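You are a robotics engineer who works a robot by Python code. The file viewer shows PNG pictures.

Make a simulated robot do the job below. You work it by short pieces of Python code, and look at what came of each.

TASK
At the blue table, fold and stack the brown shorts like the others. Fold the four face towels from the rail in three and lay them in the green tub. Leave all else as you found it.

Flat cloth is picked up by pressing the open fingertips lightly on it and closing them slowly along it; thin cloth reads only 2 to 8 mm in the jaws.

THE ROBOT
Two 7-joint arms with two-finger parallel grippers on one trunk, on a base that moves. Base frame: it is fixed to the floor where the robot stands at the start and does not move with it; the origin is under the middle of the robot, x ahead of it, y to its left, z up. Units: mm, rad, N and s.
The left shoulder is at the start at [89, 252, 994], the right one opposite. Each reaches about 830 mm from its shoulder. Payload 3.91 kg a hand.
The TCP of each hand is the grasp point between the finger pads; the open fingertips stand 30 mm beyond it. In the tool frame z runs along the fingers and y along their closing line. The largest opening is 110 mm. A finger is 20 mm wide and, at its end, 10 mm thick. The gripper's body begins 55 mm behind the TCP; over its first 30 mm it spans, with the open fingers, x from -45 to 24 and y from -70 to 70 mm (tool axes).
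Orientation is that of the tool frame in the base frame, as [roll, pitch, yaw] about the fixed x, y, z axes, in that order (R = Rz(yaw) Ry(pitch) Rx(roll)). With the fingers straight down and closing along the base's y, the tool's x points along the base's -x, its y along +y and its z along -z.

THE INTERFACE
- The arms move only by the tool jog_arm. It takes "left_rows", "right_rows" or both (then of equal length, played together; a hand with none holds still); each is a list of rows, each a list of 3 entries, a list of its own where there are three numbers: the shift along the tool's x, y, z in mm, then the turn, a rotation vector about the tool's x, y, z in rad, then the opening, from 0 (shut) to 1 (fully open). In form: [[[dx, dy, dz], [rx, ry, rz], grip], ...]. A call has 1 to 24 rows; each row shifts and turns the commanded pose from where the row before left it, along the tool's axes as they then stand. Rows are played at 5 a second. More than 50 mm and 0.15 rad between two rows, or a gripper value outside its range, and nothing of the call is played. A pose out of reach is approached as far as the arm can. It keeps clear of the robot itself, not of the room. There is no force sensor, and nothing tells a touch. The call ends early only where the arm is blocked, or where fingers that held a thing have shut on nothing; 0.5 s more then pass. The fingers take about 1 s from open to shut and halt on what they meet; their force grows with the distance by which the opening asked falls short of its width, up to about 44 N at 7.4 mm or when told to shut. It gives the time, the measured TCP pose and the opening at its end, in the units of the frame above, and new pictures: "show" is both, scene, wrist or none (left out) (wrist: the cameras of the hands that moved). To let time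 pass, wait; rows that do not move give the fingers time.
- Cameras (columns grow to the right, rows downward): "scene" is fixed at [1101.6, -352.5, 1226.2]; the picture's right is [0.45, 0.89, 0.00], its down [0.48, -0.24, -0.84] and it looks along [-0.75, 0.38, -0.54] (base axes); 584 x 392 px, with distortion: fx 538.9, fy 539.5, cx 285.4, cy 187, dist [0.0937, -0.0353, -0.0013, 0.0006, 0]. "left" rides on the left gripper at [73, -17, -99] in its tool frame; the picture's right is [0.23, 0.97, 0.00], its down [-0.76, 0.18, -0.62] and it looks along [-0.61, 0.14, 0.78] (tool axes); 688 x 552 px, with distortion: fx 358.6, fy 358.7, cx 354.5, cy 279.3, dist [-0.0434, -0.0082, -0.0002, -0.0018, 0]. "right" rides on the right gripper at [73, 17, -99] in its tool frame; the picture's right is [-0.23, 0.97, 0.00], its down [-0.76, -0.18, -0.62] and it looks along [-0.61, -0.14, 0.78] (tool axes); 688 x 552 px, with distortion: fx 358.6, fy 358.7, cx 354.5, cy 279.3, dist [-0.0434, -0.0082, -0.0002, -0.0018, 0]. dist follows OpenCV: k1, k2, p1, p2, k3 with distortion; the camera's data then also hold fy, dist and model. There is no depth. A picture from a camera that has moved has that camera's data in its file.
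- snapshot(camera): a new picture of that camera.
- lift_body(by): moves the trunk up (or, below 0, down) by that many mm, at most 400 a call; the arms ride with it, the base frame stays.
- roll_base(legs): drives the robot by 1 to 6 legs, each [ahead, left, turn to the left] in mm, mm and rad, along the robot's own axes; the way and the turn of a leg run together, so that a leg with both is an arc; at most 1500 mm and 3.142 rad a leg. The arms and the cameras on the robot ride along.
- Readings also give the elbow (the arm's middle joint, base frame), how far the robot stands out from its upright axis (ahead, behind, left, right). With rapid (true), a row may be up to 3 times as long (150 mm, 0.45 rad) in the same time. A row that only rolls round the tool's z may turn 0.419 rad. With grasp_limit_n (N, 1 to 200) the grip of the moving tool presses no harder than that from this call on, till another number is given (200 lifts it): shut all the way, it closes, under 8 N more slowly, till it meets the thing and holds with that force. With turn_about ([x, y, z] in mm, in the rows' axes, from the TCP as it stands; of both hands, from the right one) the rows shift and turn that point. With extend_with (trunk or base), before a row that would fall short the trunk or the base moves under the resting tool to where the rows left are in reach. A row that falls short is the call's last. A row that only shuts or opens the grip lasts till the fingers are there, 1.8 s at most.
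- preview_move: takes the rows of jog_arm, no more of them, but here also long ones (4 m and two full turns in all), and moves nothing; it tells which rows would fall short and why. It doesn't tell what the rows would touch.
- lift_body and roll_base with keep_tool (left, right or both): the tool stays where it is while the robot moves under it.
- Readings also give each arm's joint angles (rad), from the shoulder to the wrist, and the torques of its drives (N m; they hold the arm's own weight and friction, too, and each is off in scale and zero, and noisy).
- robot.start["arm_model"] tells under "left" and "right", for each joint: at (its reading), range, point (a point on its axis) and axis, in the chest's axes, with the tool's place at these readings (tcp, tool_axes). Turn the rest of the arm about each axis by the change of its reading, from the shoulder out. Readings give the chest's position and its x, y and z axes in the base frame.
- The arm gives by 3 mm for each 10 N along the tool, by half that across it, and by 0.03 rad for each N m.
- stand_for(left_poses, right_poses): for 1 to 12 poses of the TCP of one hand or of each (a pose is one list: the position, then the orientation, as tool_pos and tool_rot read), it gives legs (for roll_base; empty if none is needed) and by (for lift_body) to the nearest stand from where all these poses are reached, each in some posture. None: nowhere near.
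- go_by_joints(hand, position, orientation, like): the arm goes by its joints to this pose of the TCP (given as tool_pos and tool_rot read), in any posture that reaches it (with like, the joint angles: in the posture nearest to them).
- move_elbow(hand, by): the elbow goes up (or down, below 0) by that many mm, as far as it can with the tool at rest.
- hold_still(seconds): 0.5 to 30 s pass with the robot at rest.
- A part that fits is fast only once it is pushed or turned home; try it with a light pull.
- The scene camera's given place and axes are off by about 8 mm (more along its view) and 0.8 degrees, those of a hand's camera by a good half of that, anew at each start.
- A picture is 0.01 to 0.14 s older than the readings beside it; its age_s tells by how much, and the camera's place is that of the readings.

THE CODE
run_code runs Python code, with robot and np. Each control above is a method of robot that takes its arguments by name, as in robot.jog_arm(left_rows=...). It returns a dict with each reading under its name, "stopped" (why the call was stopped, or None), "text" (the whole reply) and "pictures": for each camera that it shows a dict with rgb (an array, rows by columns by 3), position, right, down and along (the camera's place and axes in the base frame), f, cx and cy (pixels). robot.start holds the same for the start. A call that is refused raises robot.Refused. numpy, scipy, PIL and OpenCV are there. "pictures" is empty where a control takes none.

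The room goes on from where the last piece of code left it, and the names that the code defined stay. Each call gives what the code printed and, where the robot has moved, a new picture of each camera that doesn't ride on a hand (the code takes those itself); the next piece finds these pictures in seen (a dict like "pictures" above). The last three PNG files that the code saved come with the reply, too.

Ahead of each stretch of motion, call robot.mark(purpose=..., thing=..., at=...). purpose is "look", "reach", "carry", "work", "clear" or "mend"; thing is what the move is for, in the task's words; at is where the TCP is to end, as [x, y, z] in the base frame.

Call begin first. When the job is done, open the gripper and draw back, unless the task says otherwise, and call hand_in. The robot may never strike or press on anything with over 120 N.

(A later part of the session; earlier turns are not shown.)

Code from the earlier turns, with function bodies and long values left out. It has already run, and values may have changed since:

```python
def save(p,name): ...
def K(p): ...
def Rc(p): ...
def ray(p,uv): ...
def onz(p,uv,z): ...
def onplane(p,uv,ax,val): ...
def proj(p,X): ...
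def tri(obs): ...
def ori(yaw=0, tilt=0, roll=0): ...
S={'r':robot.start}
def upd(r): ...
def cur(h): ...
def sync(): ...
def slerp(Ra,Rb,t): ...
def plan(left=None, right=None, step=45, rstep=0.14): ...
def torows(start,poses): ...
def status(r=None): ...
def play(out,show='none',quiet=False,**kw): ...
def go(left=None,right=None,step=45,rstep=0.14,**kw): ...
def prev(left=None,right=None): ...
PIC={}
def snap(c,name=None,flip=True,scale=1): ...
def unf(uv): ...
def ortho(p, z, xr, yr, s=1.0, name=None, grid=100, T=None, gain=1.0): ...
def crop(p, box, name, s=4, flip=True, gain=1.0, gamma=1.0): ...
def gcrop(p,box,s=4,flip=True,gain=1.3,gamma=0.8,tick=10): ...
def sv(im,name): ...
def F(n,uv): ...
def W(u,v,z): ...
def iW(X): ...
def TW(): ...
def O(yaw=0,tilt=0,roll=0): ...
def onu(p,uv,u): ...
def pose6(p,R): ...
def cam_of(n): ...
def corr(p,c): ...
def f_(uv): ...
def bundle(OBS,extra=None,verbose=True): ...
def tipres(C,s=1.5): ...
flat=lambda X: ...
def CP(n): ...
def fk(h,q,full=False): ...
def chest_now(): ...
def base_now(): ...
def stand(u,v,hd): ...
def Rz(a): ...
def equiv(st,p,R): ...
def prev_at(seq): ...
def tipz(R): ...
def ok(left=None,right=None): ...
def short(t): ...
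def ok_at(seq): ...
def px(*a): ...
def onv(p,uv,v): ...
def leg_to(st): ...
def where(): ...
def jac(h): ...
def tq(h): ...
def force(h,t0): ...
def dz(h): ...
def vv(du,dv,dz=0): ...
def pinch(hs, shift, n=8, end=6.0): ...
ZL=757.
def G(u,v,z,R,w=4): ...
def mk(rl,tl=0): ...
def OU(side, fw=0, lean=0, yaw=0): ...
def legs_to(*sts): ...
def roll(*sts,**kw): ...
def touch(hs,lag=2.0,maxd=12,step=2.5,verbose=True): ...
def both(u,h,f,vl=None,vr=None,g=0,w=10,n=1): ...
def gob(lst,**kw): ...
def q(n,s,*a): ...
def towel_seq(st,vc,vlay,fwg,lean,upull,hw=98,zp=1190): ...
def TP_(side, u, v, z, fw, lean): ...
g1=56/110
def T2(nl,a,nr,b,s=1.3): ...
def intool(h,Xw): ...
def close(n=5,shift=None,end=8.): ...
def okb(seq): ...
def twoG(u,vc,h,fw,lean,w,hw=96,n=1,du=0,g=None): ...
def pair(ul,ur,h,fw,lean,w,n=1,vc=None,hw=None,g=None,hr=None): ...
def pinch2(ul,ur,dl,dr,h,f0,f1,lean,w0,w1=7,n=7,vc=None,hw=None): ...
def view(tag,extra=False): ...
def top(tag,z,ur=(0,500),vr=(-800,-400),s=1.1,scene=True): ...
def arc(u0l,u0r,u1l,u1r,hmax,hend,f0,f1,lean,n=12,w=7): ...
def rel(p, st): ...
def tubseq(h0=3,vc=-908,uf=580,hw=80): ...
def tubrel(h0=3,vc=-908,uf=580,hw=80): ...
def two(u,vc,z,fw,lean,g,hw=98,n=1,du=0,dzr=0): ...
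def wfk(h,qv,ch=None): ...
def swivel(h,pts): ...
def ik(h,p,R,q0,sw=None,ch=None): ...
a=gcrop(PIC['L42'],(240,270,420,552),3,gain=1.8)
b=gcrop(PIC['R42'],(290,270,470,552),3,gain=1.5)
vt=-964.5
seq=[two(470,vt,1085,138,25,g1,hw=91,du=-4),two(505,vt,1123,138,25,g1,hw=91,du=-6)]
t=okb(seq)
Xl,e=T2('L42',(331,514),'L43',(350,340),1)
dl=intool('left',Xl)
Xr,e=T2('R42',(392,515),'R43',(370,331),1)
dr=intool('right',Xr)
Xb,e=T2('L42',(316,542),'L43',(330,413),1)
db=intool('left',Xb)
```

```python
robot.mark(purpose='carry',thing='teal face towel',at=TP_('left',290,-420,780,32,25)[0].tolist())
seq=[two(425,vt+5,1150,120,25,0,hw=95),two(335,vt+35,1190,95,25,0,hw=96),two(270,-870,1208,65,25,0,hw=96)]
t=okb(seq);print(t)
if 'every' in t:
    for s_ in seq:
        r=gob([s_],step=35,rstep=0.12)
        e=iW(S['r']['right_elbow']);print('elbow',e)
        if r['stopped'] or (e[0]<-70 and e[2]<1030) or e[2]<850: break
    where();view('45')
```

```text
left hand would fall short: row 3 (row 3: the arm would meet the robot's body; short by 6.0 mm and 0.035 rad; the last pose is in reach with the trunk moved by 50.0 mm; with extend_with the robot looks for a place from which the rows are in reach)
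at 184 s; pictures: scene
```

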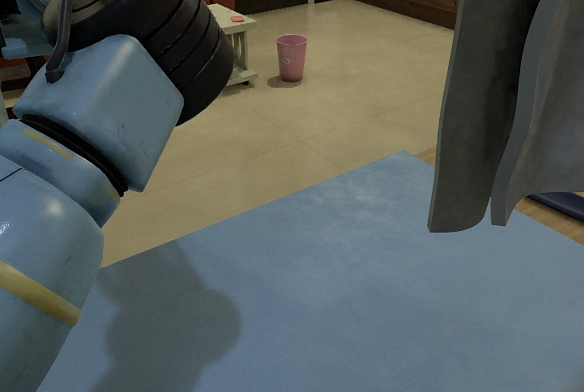

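```python
seq=[two(425,vt+5,1150,120,25,0,hw=95),two(340,vt+35,1190,95,25,0,hw=96),two(278,-865,1208,60,25,0,hw=96)]
t=okb(seq);print(t)
if 'every' in t:
    for s_ in seq:
        r=gob([s_],step=35,rstep=0.12)
        e=iW(S['r']['right_elbow']);print('elbow',e)
        if r['stopped'] or (e[0]<-70 and e[2]<1030) or e[2]<850: break
    where();view('45')
```

```text
left hand would fall short: row 3 (row 3: the arm would meet the robot's body; short by 7.0 mm and 0.052 rad; the last pose is in reach with the trunk moved by 50.0 mm; with extend_with the robot looks for a place from which the rows are in reach)
at 184 s; pictures: scene
```

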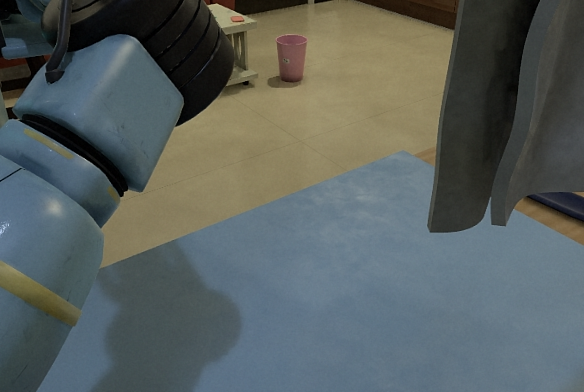

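```python
for e_ in [(278,-830,1205,65),(300,-860,1205,70),(290,-840,1200,75),(270,-820,1200,65),(310,-880,1205,75)]:
    seq=[two(425,vt+5,1150,120,25,0,hw=95),two(350,vt+40,1185,97,25,0,hw=96),two(*e_,25,0,hw=96)]
    print(e_,okb(seq)[:140])
```

```text
(278, -830, 1205, 65) every row is in reach
(300, -860, 1205, 70) every row is in reach
(290, -840, 1200, 75) every row is in reach
(270, -820, 1200, 65) every row is in reach
(310, -880, 1205, 75) every row is in reach
at 184 s; pictures: scene
```

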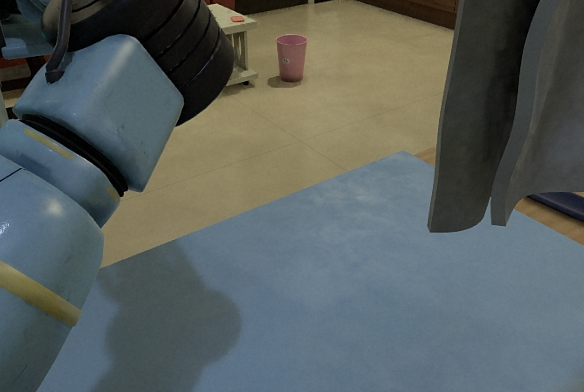

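```python
seq=[two(425,vt+5,1150,120,25,0,hw=95),two(350,vt+40,1185,97,25,0,hw=96),two(278,-835,1205,65,25,0,hw=96)]
t=okb(seq);print(t)
if 'every' in t:
    for s_ in seq:
        r=gob([s_],step=35,rstep=0.12)
        e=iW(S['r']['right_elbow']);print('elbow',e)
        if r['stopped'] or (e[0]<-70 and e[2]<1030) or e[2]<850: break
    where();view('45')
```

```text
every row is in reach
left [ 938.1 -555.2 1136.5] err [-0.5  0.   0.1] rot err 0.003 w 2.9 q [2.28, 0.34, -2.0, 1.87, -0.53, -1.39, 0.32] elb [724.0, -215.0, 1165.9]
right [ 966.2 -767.2 1136.4] err [-0.9  1.5 -0. ] rot err 0.004 w 2.6 q [1.21, 0.72, -0.53, 1.82, 0.61, 0.03, -1.41] elb [583.8, -1011.0, 930.9]
t 185.5 base [329.3, -544.5, -0.012] chest [383.8, -548.0, 1122.7] trunk [-377.0, 137.0] stopped None
elbow [  -10.5 -1256.7   930.9]
left [ 856.1 -529.9 1181.5] err [ 0.   0.  -0.2] rot err 0.009 w 2.9 q [2.45, 0.49, -1.77, 2.26, 0.1, -1.45, 0.19] elb [694.9, -169.8, 1219.9]
right [ 884.3 -743.4 1181.6] err [-0.5  2.  -0.1] rot err 0.008 w 2.6 q [1.25, 0.74, -0.34, 2.24, 0.71, -0.78, -1.16] elb [587.0, -1021.0, 947.1]
t 186.9 base [329.4, -544.5, -0.012] chest [384.3, -547.9, 1121.6] trunk [-377.0, 137.0] stopped None
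elbow [   -8.6 -1267.    947.1]
left [ 774.7 -449.7 1215.4] err [-0.5  0.7 -1.1] rot err 0.007 w 2.9 q [2.64, 0.79, -1.42, 2.41, 1.08, -1.38, 0.06] elb [621.2, -84.1, 1253.1]
right [ 803.7 -665.3 1216.2] err [-0.2  0.6 -0.3] rot err 0.007 w 2.6 q [1.78, 0.55, -0.5, 2.3, 1.03, -1.63, -0.69] elb [682.9, -964.1, 1052.1]
t 188.6 base [329.3, -544.4, -0.012] chest [384.0, -547.6, 1122.3] trunk [-377.0, 137.0] stopped None
elbow [   93.9 -1223.3  1052.1]
stand [-201.  -760.5] heading -8.3
left tcp [ 253.  -725.5 1215.4] tip [ 277.6 -738.4 1204.1] elbow [ 149.2 -342.8 1253.1]
right tcp [ 253.2 -943.1 1216.2] tip [ 277.7 -930.2 1204.7] elbow [   93.9 -1223.3  1052.1]
at 190 s; pictures: scene, v45.png
```

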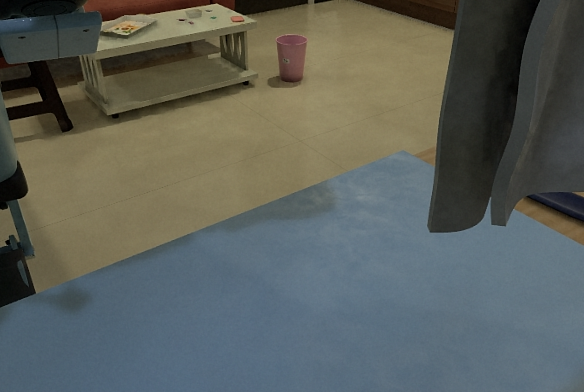

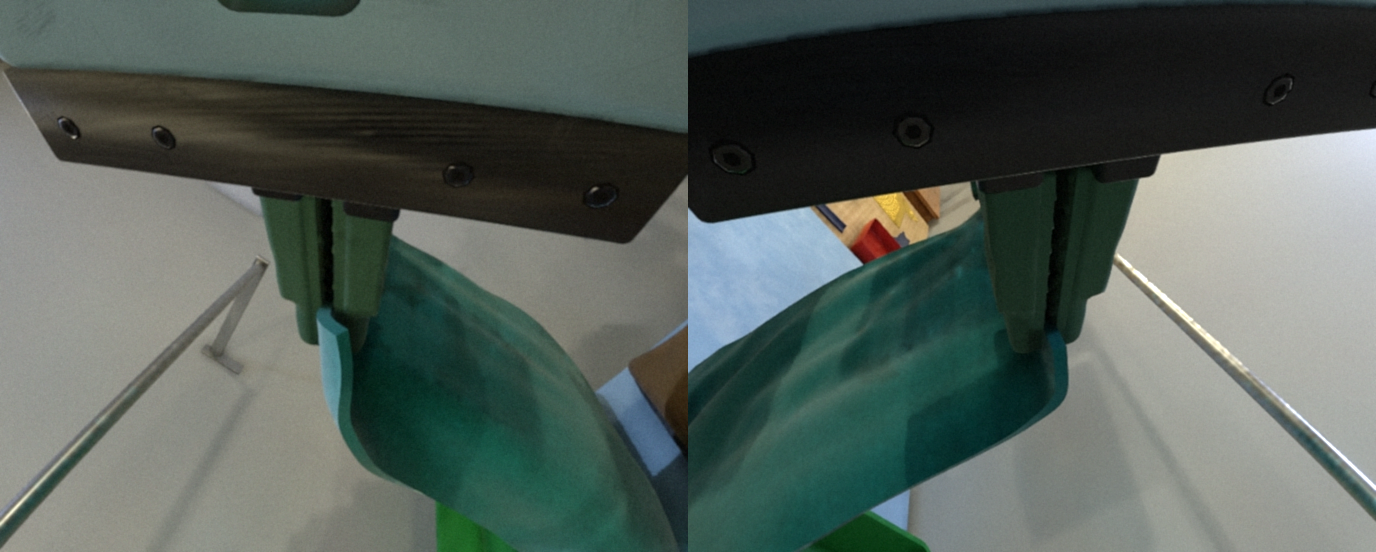

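```python
r=roll(stand(-195,-660,-5),stand(-304,-520,0))
view('46')
p=CP('S46');sv(gcrop(PIC['S46'],(0,120,460,392),2.5,flip=False,gain=1.6),'c1')
```

```text
stand [-300.7 -525.4] heading 0.0
left tcp [ 141.5 -423.8 1215.8] tip [ 167.7 -433.  1204.5] elbow [ -15.9  -59.2 1253. ]
right tcp [ 173.  -638.6 1216.8] tip [ 195.4 -622.3 1205.3] elbow [  55.2 -938.7 1052.1]
t 195.9 stopped None 2.9 2.6
at 197 s; pictures: scene, v46.png, c1.png
```

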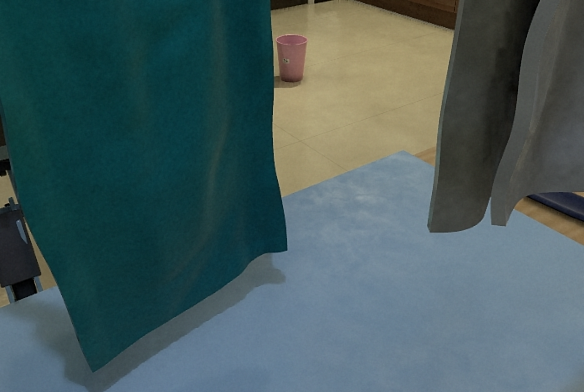

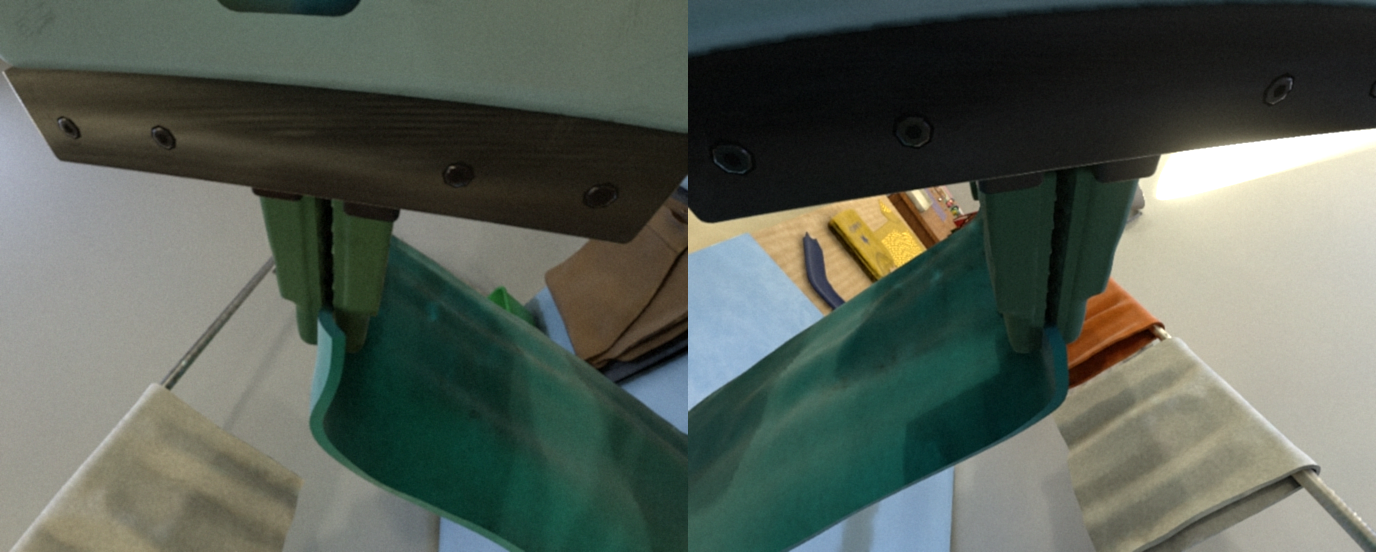

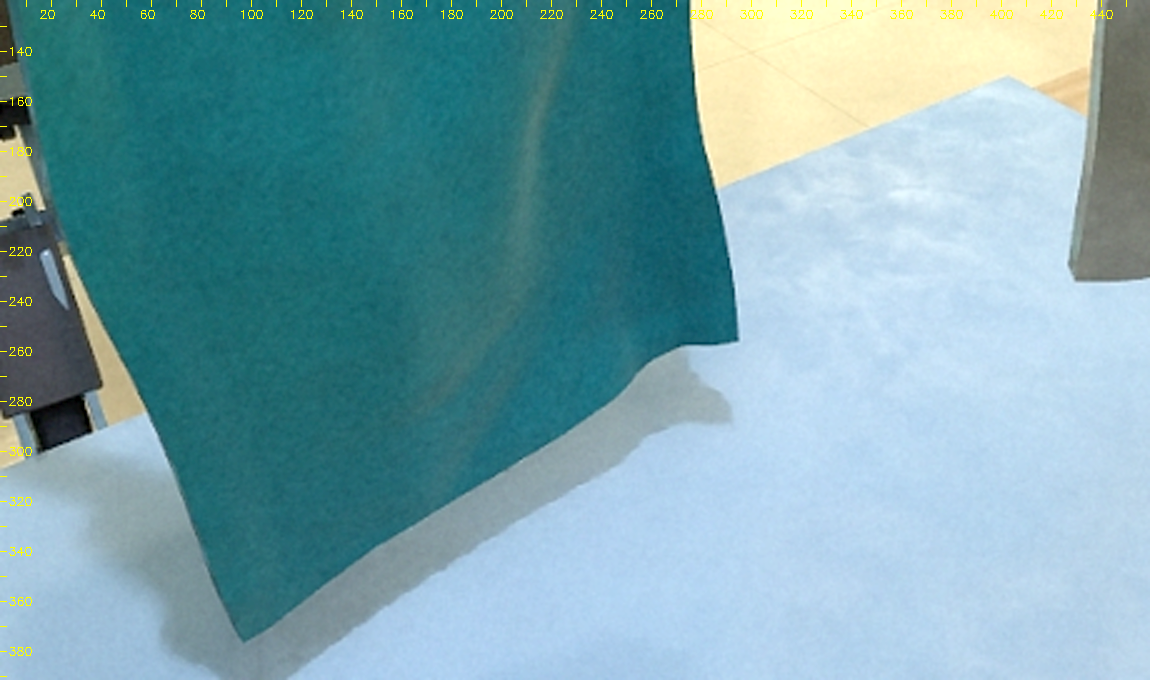

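```python
def two(u,vc,z,fw,lean,g,hw=98,n=1,du=0,dzr=0):
    return (*TP_('left',u,vc+hw,z,fw,lean),g,n),(*TP_('right',u+du,vc-hw,z+dzr,fw,lean),g,n)
def layseq(vt,hw=96):
    T_=lambda u,z,f,n=1:two(u,vt,z,f,25,0,hw=hw,n=n,dzr=4)
    return [T_(132,1188,45,4),T_(135,1172,40,2),T_(190,1138,33),T_(300,1030,26),T_(455,880,36)]
VT=-522
seq=layseq(VT);t=okb(seq);print(t)
if 'every' in t:
    robot.mark(purpose='work',thing='teal face towel',at=TP_('left',290,VT+96,780,32,25)[0].tolist())
    gob(seq,step=28,rstep=0.12);where();view('47');top('47',761,(0,500),(-720,-320))
    sv(gcrop(PIC['S47'],(0,200,400,392),3,flip=False,gain=1.6),'c1')
```

```text
every row is in reach
left [ 917.7 -115.8  902. ] err [-0.1 -0.2  0. ] rot err 0.003 w 2.6 q [1.96, 0.43, -1.58, 1.11, 1.49, -0.72, -1.02] elb [531.0, 86.2, 1074.9]
right [ 945.4 -331.2  904.6] err [-1.2 -0.1 -1.4] rot err 0.007 w 2.6 q [1.69, 0.34, -1.02, 1.1, 1.1, -1.01, -1.12] elb [614.9, -611.2, 1005.1]
t 204.8 base [199.3, -324.4, 0.133] chest [251.4, -318.3, 1122.3] trunk [-377.0, 137.0] stopped None
stand [-300.8 -525.2] heading 0.0
left tcp [ 438.9 -413.5  902. ] tip [ 454.8 -426.2  880. ] elbow [  82.3 -162.1 1074.9]
right tcp [ 437.8 -630.6  904.6] tip [ 453.7 -618.   882.5] elbow [  73.2 -864.5 1005.1]
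at 205 s; pictures: scene, v47.png, t47.png, c1.png
```

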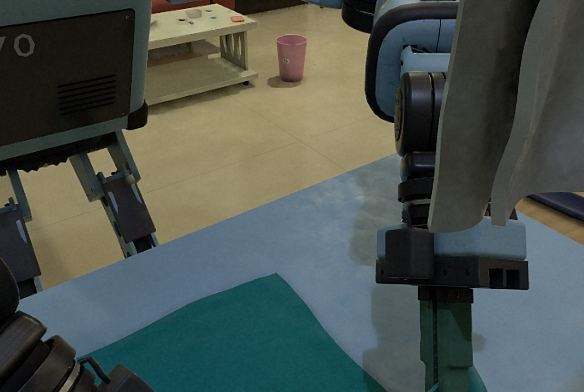

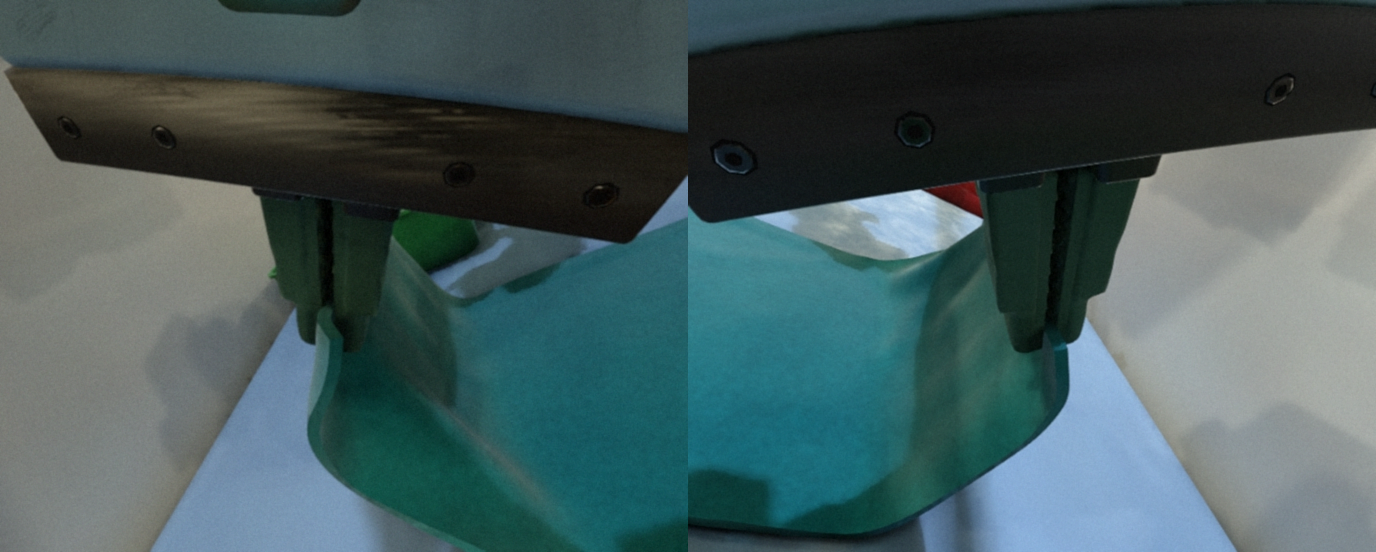

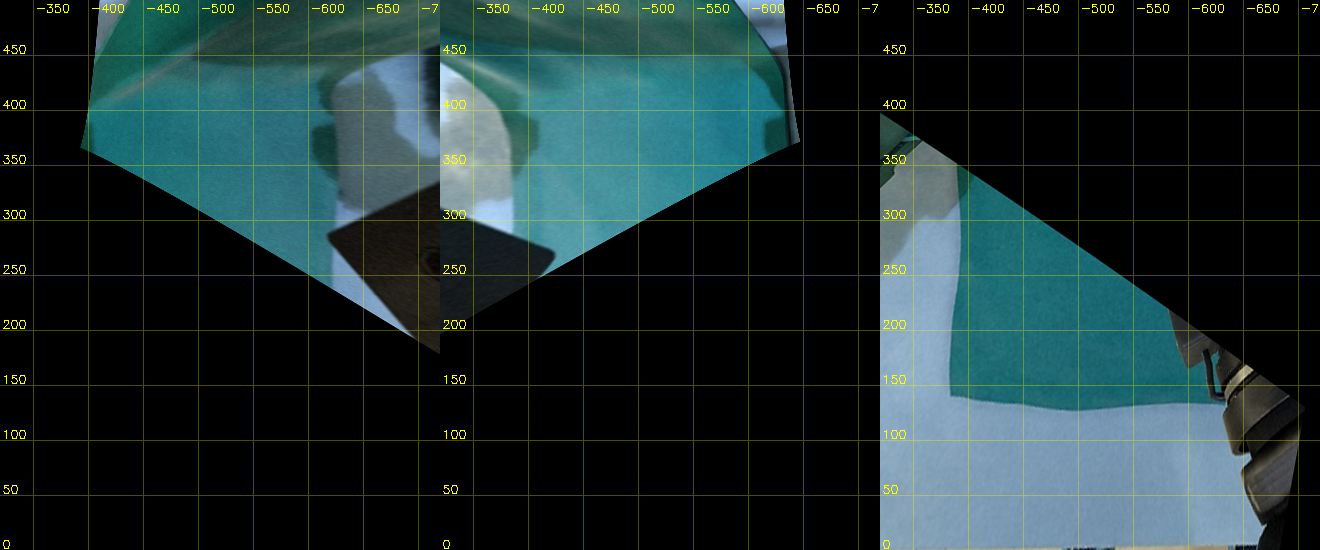

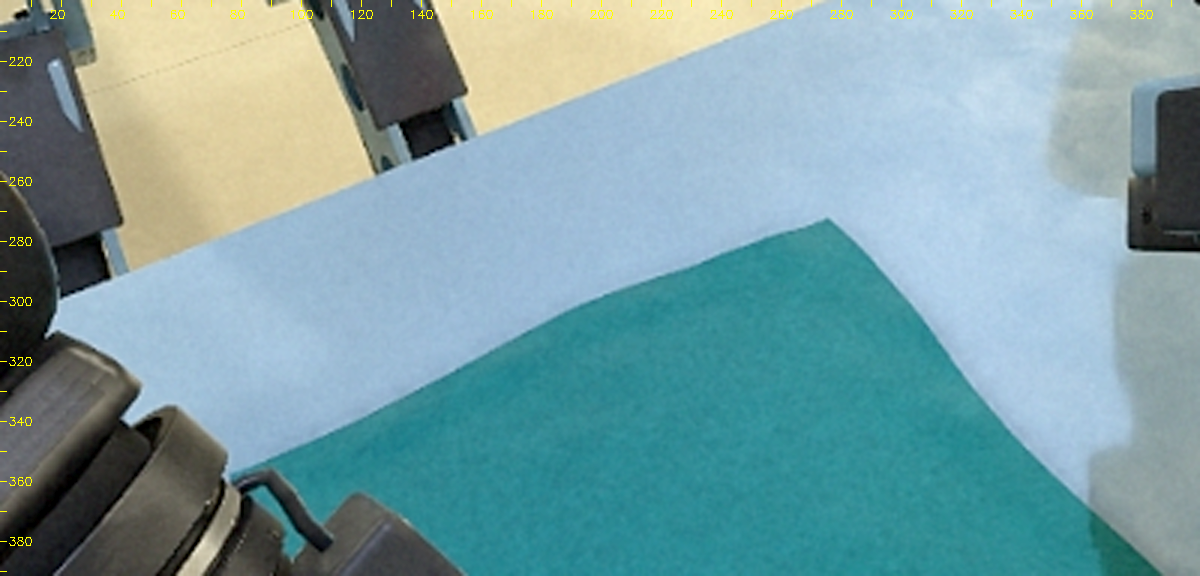

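```python
def fold1(ue,vc,hw=96):
    T_=lambda u,h,f,w=3,n=1,ln=25:pair(u,u,h,f,ln,w,vc=vc,hw=hw,n=n)
    return [T_(ue+114,108,31),T_(ue+54,80,30),T_(ue+15,43,31),T_(ue,15,32)],[T_(ue-11,13,27,28,2),T_(ue-32,38,20,38,1,21),T_(ue-121,110,6,60,1,10)]
VT=-513
f,rel_=fold1(322,VT);t=okb(f+rel_);print(t)
if 'every' in t:
    r=gob(f,step=25,quiet=True)
    if not r['stopped']:
        robot.mark(purpose='reach',thing='free end of the teal face towel',at=G(158,VT+104,ZL,OU('left',5,8))[0].tolist())
        gob(rel_,step=35)
        b,a=base_now();roll((b+vv(112,0),a),keep_tool='both')
        view('48');top('48',763,(50,500),(-720,-320))
```

```text
every row is in reach
left [ 677.9 -145.3  902.2] err [-0.7  0.7  0.2] rot err 0.002 w 59.5 q [2.11, 0.65, -1.69, 1.9, 1.52, -1.27, -0.32] elb [494.0, 146.0, 1120.0]
right [ 705.1 -347.4  905.2] err [-0.3 -0.8 -0.8] rot err 0.004 w 59.5 q [1.64, 0.49, -1.1, 1.86, 1.23, -1.71, -0.36] elb [599.9, -662.0, 996.9]
t 209.5 base [199.3, -324.4, 0.133] chest [251.5, -318.2, 1122.5] trunk [-377.0, 137.0] stopped None
stand [-191.5 -529.5] heading -0.2
left tcp [ 195.8 -411.2  902.3] tip [ 198.9 -416.4  872.9] elbow [ 146.6  -73.  1120.9]
right tcp [ 195.2 -614.5  905.6] tip [ 198.4 -609.3  876.2] elbow [ 143.7 -934.3  982. ]
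t 212.4 stopped None 59.5 59.5
at 212 s; pictures: scene, v48.png, t48.png
```

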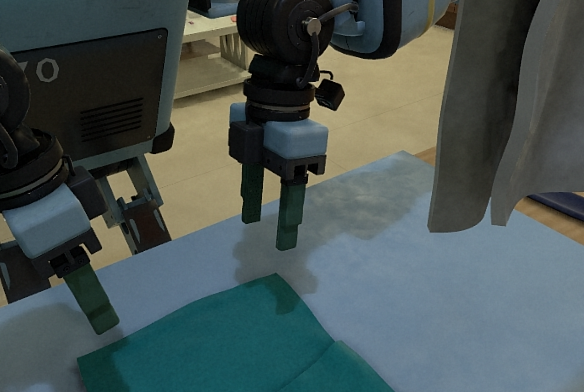

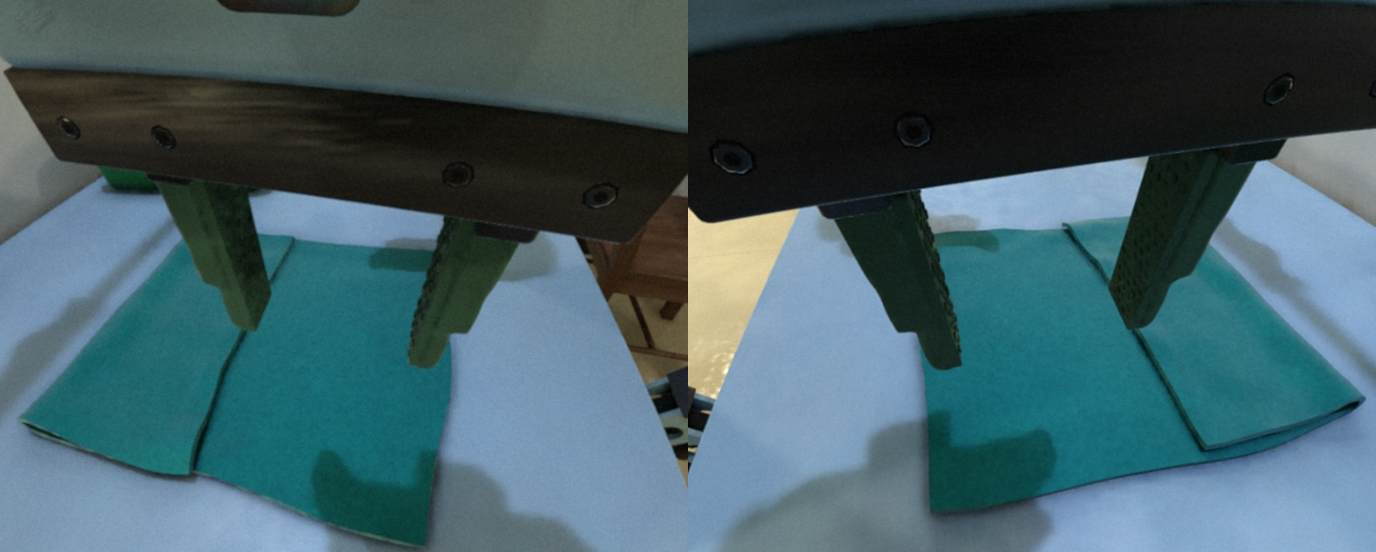

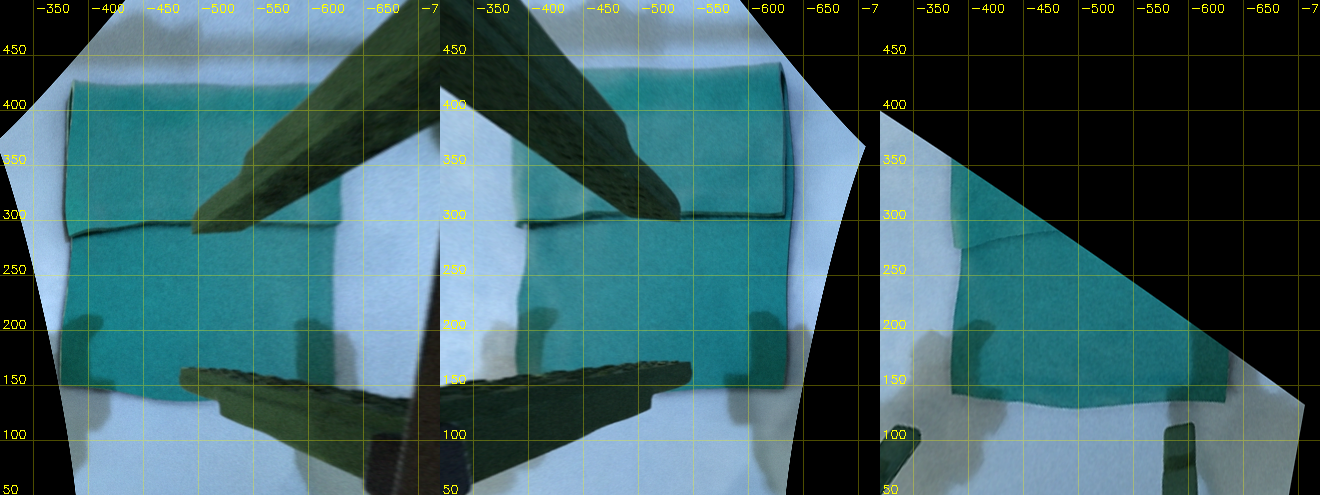

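```python
VT=-503.5;HW=105
seq=[pair(162,162,25,5,8,42),pair(162,162,-1,5,8,42,n=2)]
t=okb(seq+arc(176,176,384,393,84,20,9,-22,8)+[pair(420,429,24,-12,8,40)]);print(t)
if 'every' in t:
    gob(seq,quiet=True)
    touch(['left','right'],lag=1.3,step=2)
    pinch2(162,162,14,14,-1.5,5,9,8,42);view('49')
```

```text
every row is in reach
{'left': (0, 1.8), 'right': (0, 2.6)}
left [ 650.  -132.9  790.2] err [ 0.  -0.7  2.3] rot err 0.006 w 6.7 q [1.9, 0.74, -1.9, 2.32, 0.98, -1.21, 0.12] elb [575.0, 184.1, 1058.0]
right [ 679.2 -348.1  795.3] err [0.3 0.5 3.4] rot err 0.006 w 4.2 q [1.42, 0.61, -1.38, 2.26, 0.88, -1.6, -0.04] elb [665.0, -685.2, 943.0]
t 220.8 base [308.3, -314.2, 0.13] chest [359.5, -304.1, 1123.4] trunk [-378.0, 137.0] stopped None
at 221 s; pictures: scene, v49.png
```

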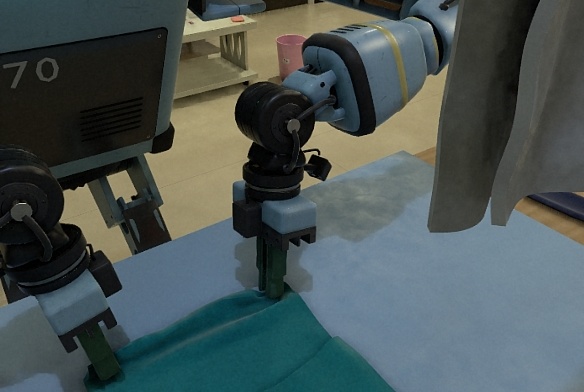

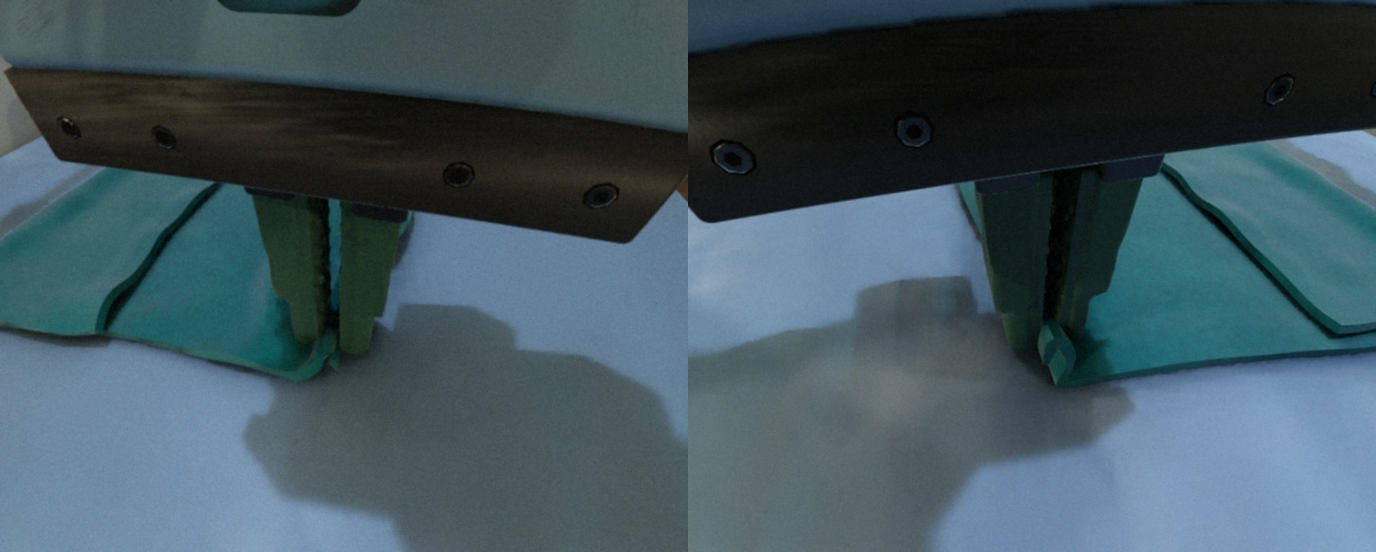

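```python
robot.mark(purpose='work',thing='teal face towel',at=G(384,VT+HW,ZL+20,OU('left',-22,8))[0].tolist())
r=gob(arc(176,176,384,393,84,20,9,-22,8));where()
if not r['stopped']:
    view('50')
    robot.mark(purpose='reach',thing='folded teal face towel',at=G(400,VT+80,ZL,OU('left',-10,3))[0].tolist())
    gob([pair(398,407,19,-20,8,34,n=2),pair(422,431,24,-12,8,40),pair(402,412,70,0,5,56,hw=92)],step=30);where();view('51');top('51',772,(150,550),(-720,-320),1.3,scene=False)
```

```text
left [ 872.2 -103.1  809.6] err [ 0.4 -0.5 -0.2] rot err 0.006 w 6.4 q [1.89, 0.25, -1.67, 0.84, 1.87, -1.58, -0.97] elb [658.8, 43.9, 1053.0]
right [ 909.9 -317.6  814.6] err [0.3 0.2 0.8] rot err 0.007 w 4.2 q [1.75, 0.07, -1.22, 0.66, 1.44, -1.76, -0.98] elb [727.0, -506.0, 1020.0]
t 223.8 base [308.3, -314.2, 0.13] chest [359.9, -304.3, 1123.9] trunk [-378.0, 137.0] stopped None
stand [-191.4 -529.5] heading -0.2
left tcp [ 395.4 -394.9  809.6] tip [ 384.3 -399.2  782.1] elbow [ 203.4 -220.9 1053. ]
right tcp [ 404.4 -612.5  814.6] tip [ 393.5 -608.3  787. ] elbow [ 198.2 -775.  1020. ]
left [ 881.  -116.3  857.4] err [ 0.5 -0.2 -0.4] rot err 0.004 w 56.0 q [2.06, 0.41, -1.75, 1.34, 1.66, -1.31, -0.65] elb [645.9, 94.0, 1103.0]
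right [ 915.7 -302.6  862.2] err [ 0.2 -0.2  0.4] rot err 0.006 w 55.7 q [1.79, 0.26, -1.28, 1.22, 1.29, -1.6, -0.67] elb [734.0, -567.0, 1029.1]
t 225.2 base [308.3, -314.2, 0.13] chest [360.8, -304.0, 1122.1] trunk [-378.0, 137.0] stopped None
stand [-191.4 -529.5] heading -0.2
left tcp [ 402.4 -409.1  857.4] tip [ 402.4 -411.7  827.5] elbow [ 197.2 -169.6 1103. ]
right tcp [ 412.2 -598.4  862.2] tip [ 412.3 -595.7  832.3] elbow [ 197.1 -836.4 1029.1]
at 225 s; pictures: scene, v50.png, v51.png, t51.png
```

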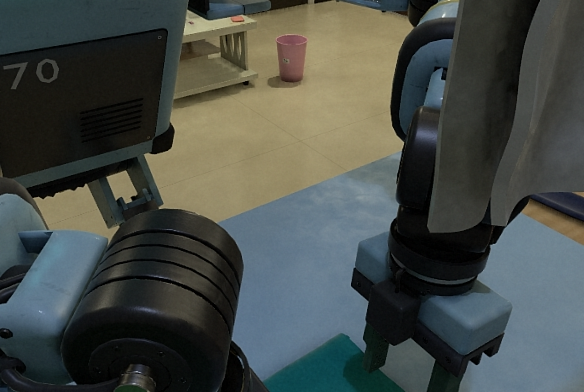

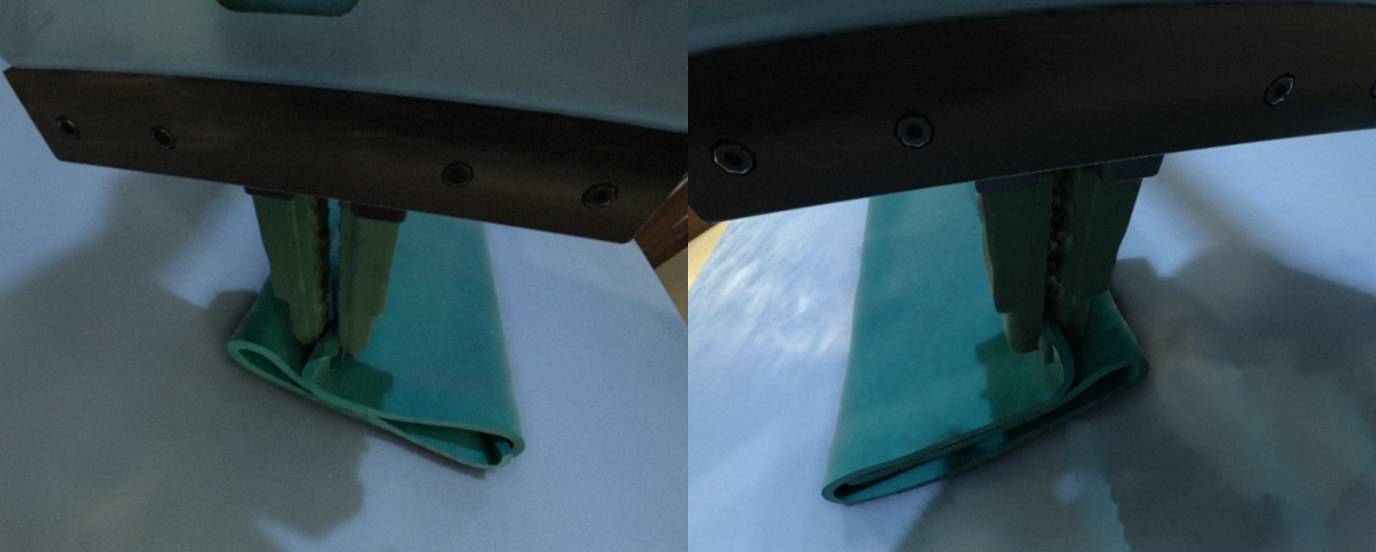

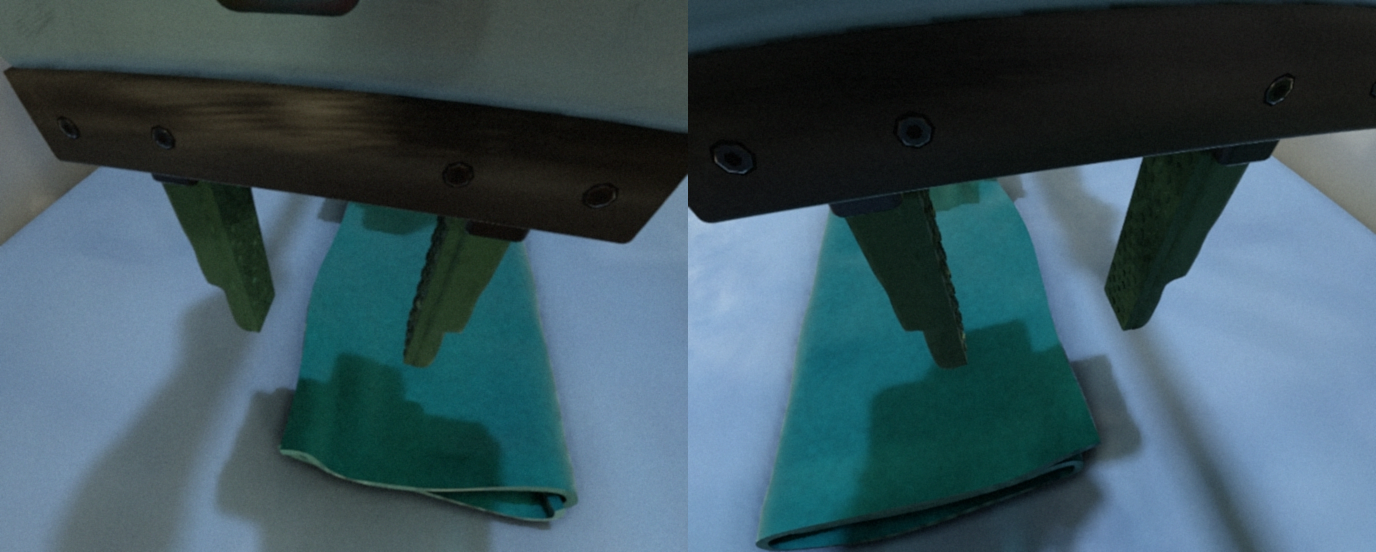

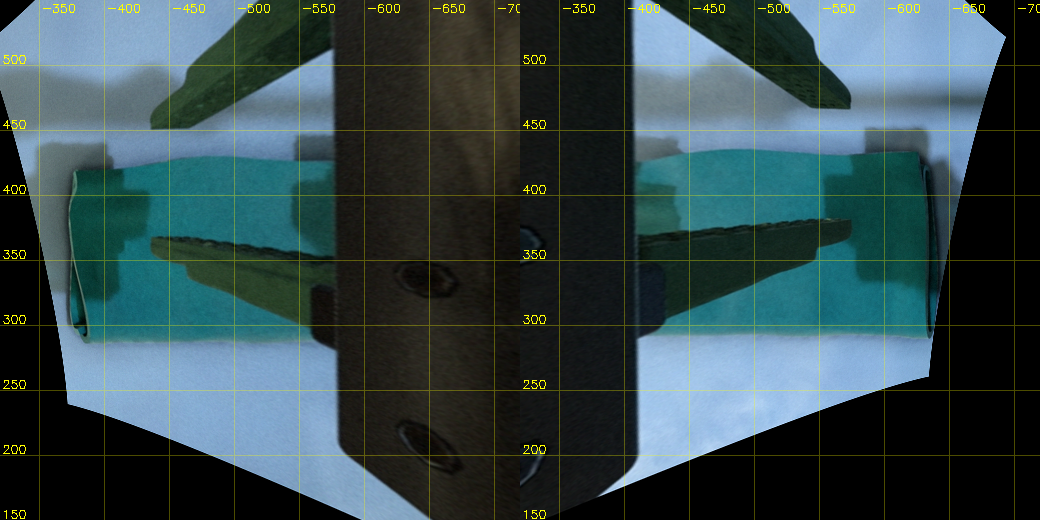

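```python
VT=-503;HW=84
seq=[pair(400,409,26,-10,3,58),pair(400,409,-1,-10,3,58,n=2)]
t=okb(seq+[pair(381,390,0,-14,3,14)]);print(t)
if 'every' in t:
    gob(seq,quiet=True)
    touch(['left','right'],lag=1.0,step=2)
    pinch2(400,409,-19,-19,-1,-10,-14,3,58,12,n=9)
    view('52')
```

```text
every row is in reach
{'left': (0, 1.0), 'right': (0, 2.3)}
left [ 869.5 -127.7  793.4] err [ 1.5 -1.3  4.7] rot err 0.006 w 9.0 q [1.92, 0.25, -1.76, 1.02, 1.78, -1.44, -0.82] elb [659.9, 45.0, 1059.0]
right [ 900.9 -293.5  798. ] err [1.3 1.4 5.3] rot err 0.004 w 9.6 q [1.73, 0.08, -1.29, 0.83, 1.35, -1.67, -0.85] elb [725.0, -508.1, 1009.1]
t 228.7 base [308.3, -314.2, 0.13] chest [359.4, -303.8, 1123.0] trunk [-378.0, 137.0] stopped None
at 229 s; pictures: scene, v52.png
```

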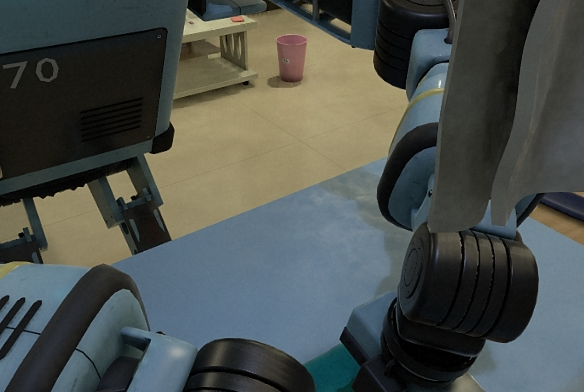

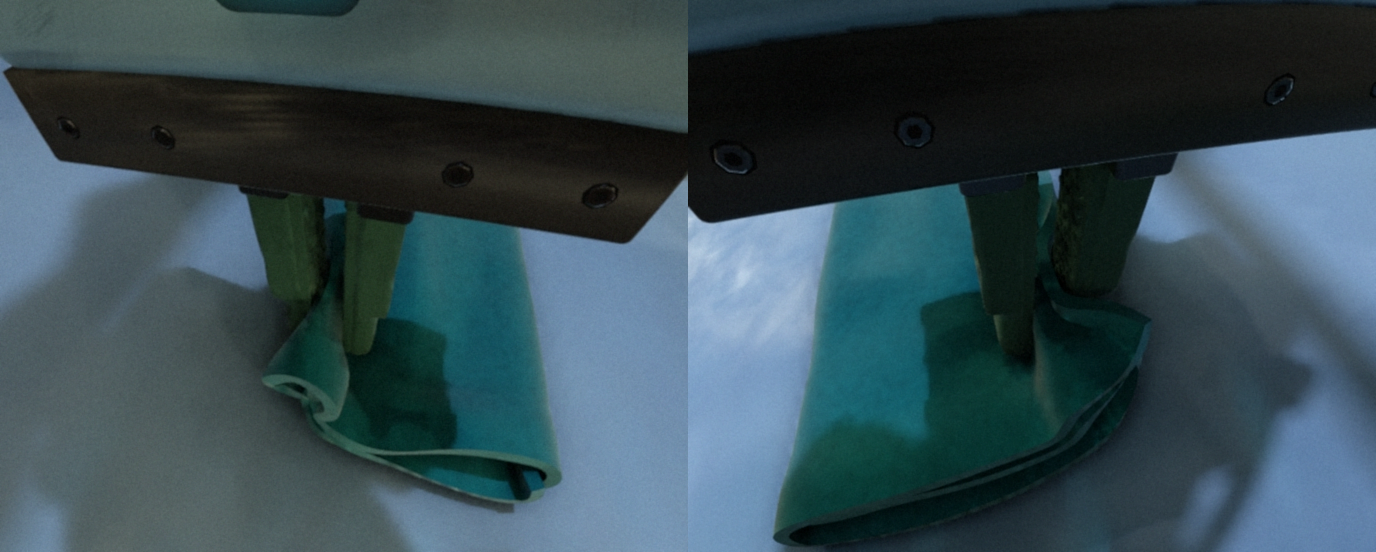

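```python
sT=stand(-95,-760,-7)
def carry_to_tub(ul,ur,h0,via):
    ts=tubseq(h0=h0,uf=580,hw=HW)
    first=tuple((*equiv(sT,*x[:2]),0) for x in ts[0])
    seq=[pair(ul-10,ur-10,35,-8,3,9,g=0),pair(ul-55,ur-55,110,10,3,9,g=0),first]
    t=okb(seq);t2=ok_at([(sT,a[:2],b[:2]) for a,b in ts[:5]+tubrel(h0=h0,uf=580,hw=HW)]);print(t,t2)
    if 'every' not in t or 'every' not in t2: return False
    r=gob(seq,step=30);where()
    if r['stopped'] or min(S['r']['left_width'],S['r']['right_width'])<5: return False
    r=roll(*via,sT)
    return not r['stopped']
robot.mark(purpose='carry',thing='folded teal face towel',at=G(534,-824,ZL+30,OU('left',-8,3))[0].tolist())
okc=carry_to_tub(381,390,20,[stand(-120,-640,-3)])
view('53')
```

```text
every row is in reach every row is in reach
left [ 797.2 -252.6 1004.8] err [0.4 0.2 0.3] rot err 0.006 w 8.3 q [2.38, 0.24, -1.7, 1.85, 1.41, -1.45, 0.18] elb [652.1, 37.9, 1208.9]
right [ 841.3 -417.8 1008.9] err [-0.1  0.2  0.4] rot err 0.006 w 8.6 q [1.9, 0.77, -1.14, 2.08, 1.24, -1.66, -0.5] elb [691.9, -729.0, 1080.0]
t 231.6 base [308.3, -314.2, 0.13] chest [360.7, -304.0, 1122.1] trunk [-378.0, 137.0] stopped None
stand [-191.4 -529.5] heading -0.2
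left tcp [ 301.3 -533.1 1004.8] tip [ 314.  -533.3  977.6] elbow [ 195.9 -226.  1208.9]
right tcp [ 323.2 -702.7 1008.9] tip [ 335.4 -699.6  981.7] elbow [ 134.  -991.4 1080. ]
stand [ -97.8 -752.6] heading -7.1
left tcp [ 390.6 -823.5 1004.4] tip [ 403.3 -825.2  977.3] elbow [ 325.9 -507.4 1210. ]
right tcp [ 391.4 -994.  1008.5] tip [ 404.  -992.6  981.3] elbow [  167.1 -1257.1  1080. ]
t 234.8 stopped None 8.3 8.6
at 236 s; pictures: scene, v53.png
```

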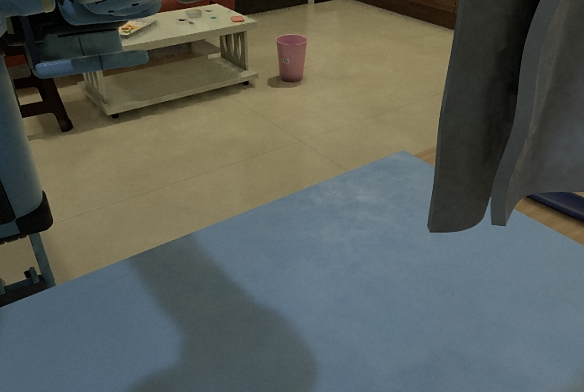

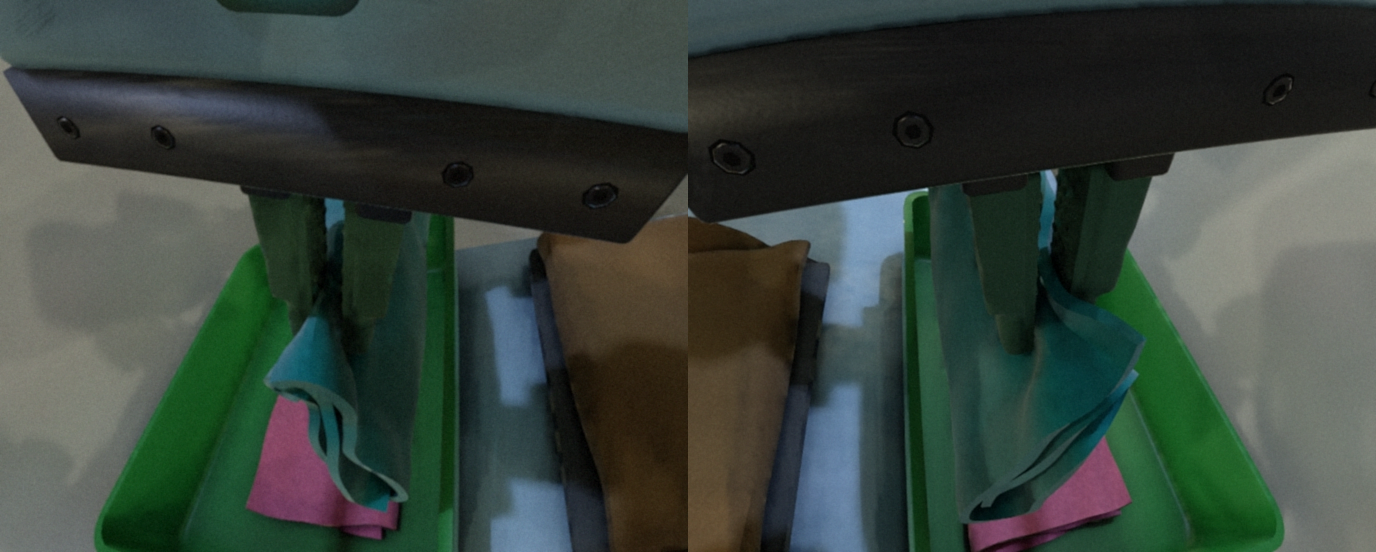

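```python
def place(h0,name,tag,uf=580):
    ts=tubseq(h0=h0,uf=uf,hw=HW); rl=tubrel(h0=h0,uf=uf,hw=HW)
    t=okb(ts[1:5]+rl);print(t)
    if 'every' not in t: return
    r=gob(ts[1:5],step=25,rstep=0.1);view(tag+'a')
    if r['stopped']: return
    robot.mark(purpose='clear',thing=name+' in the green tub',at=rl[-1][0][0].tolist())
    gob(rl,step=35);where();view(tag);top(tag,757+h0+14,(330,700),(-1130,-690),1.4,scene=False)
place(20,'teal face towel','54')
```

```text
every row is in reach
left [1070.6 -510.4  819.6] err [ 0.4 -2.4  0.8] rot err 0.011 w 8.0 q [1.92, -0.24, -1.7, 0.26, 1.73, -1.48, -0.95] elb [814.0, -378.9, 1058.9]
right [1094.9 -678.1  823.2] err [ 0.1 -0.7  0.4] rot err 0.011 w 8.3 q [1.83, 0.11, -1.28, 0.55, 1.31, -1.61, -1.28] elb [830.1, -784.1, 1041.9]
t 239.3 base [430.7, -523.3, 0.008] chest [484.9, -525.2, 1122.6] trunk [-377.0, 137.0] stopped None
left [ 986.1 -519.7  971.4] err [ 0.5 -0.4  0.4] rot err 0.005 w 69.8 q [2.33, 0.22, -1.78, 1.64, 1.42, -1.33, 0.0] elb [823.1, -226.9, 1191.0]
right [1010.4 -690.1  975. ] err [ 0.2 -1.4  0. ] rot err 0.004 w 70.1 q [1.9, 0.67, -1.23, 1.8, 1.21, -1.56, -0.65] elb [780.1, -961.8, 1074.9]
t 242.1 base [430.7, -523.3, 0.008] chest [485.4, -525.0, 1122.2] trunk [-377.0, 137.0] stopped None
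stand [ -97.7 -753. ] heading -7.1
left tcp [ 453.3 -822.9  971.4] tip [ 464.6 -824.5  943.7] elbow [ 330.4 -511.1 1191. ]
right tcp [ 454.8 -995.   975. ] tip [ 466.  -993.3  947.2] elbow [  190.6 -1233.8  1074.9]
at 242 s; pictures: scene, v54a.png, v54.png, t54.png
```

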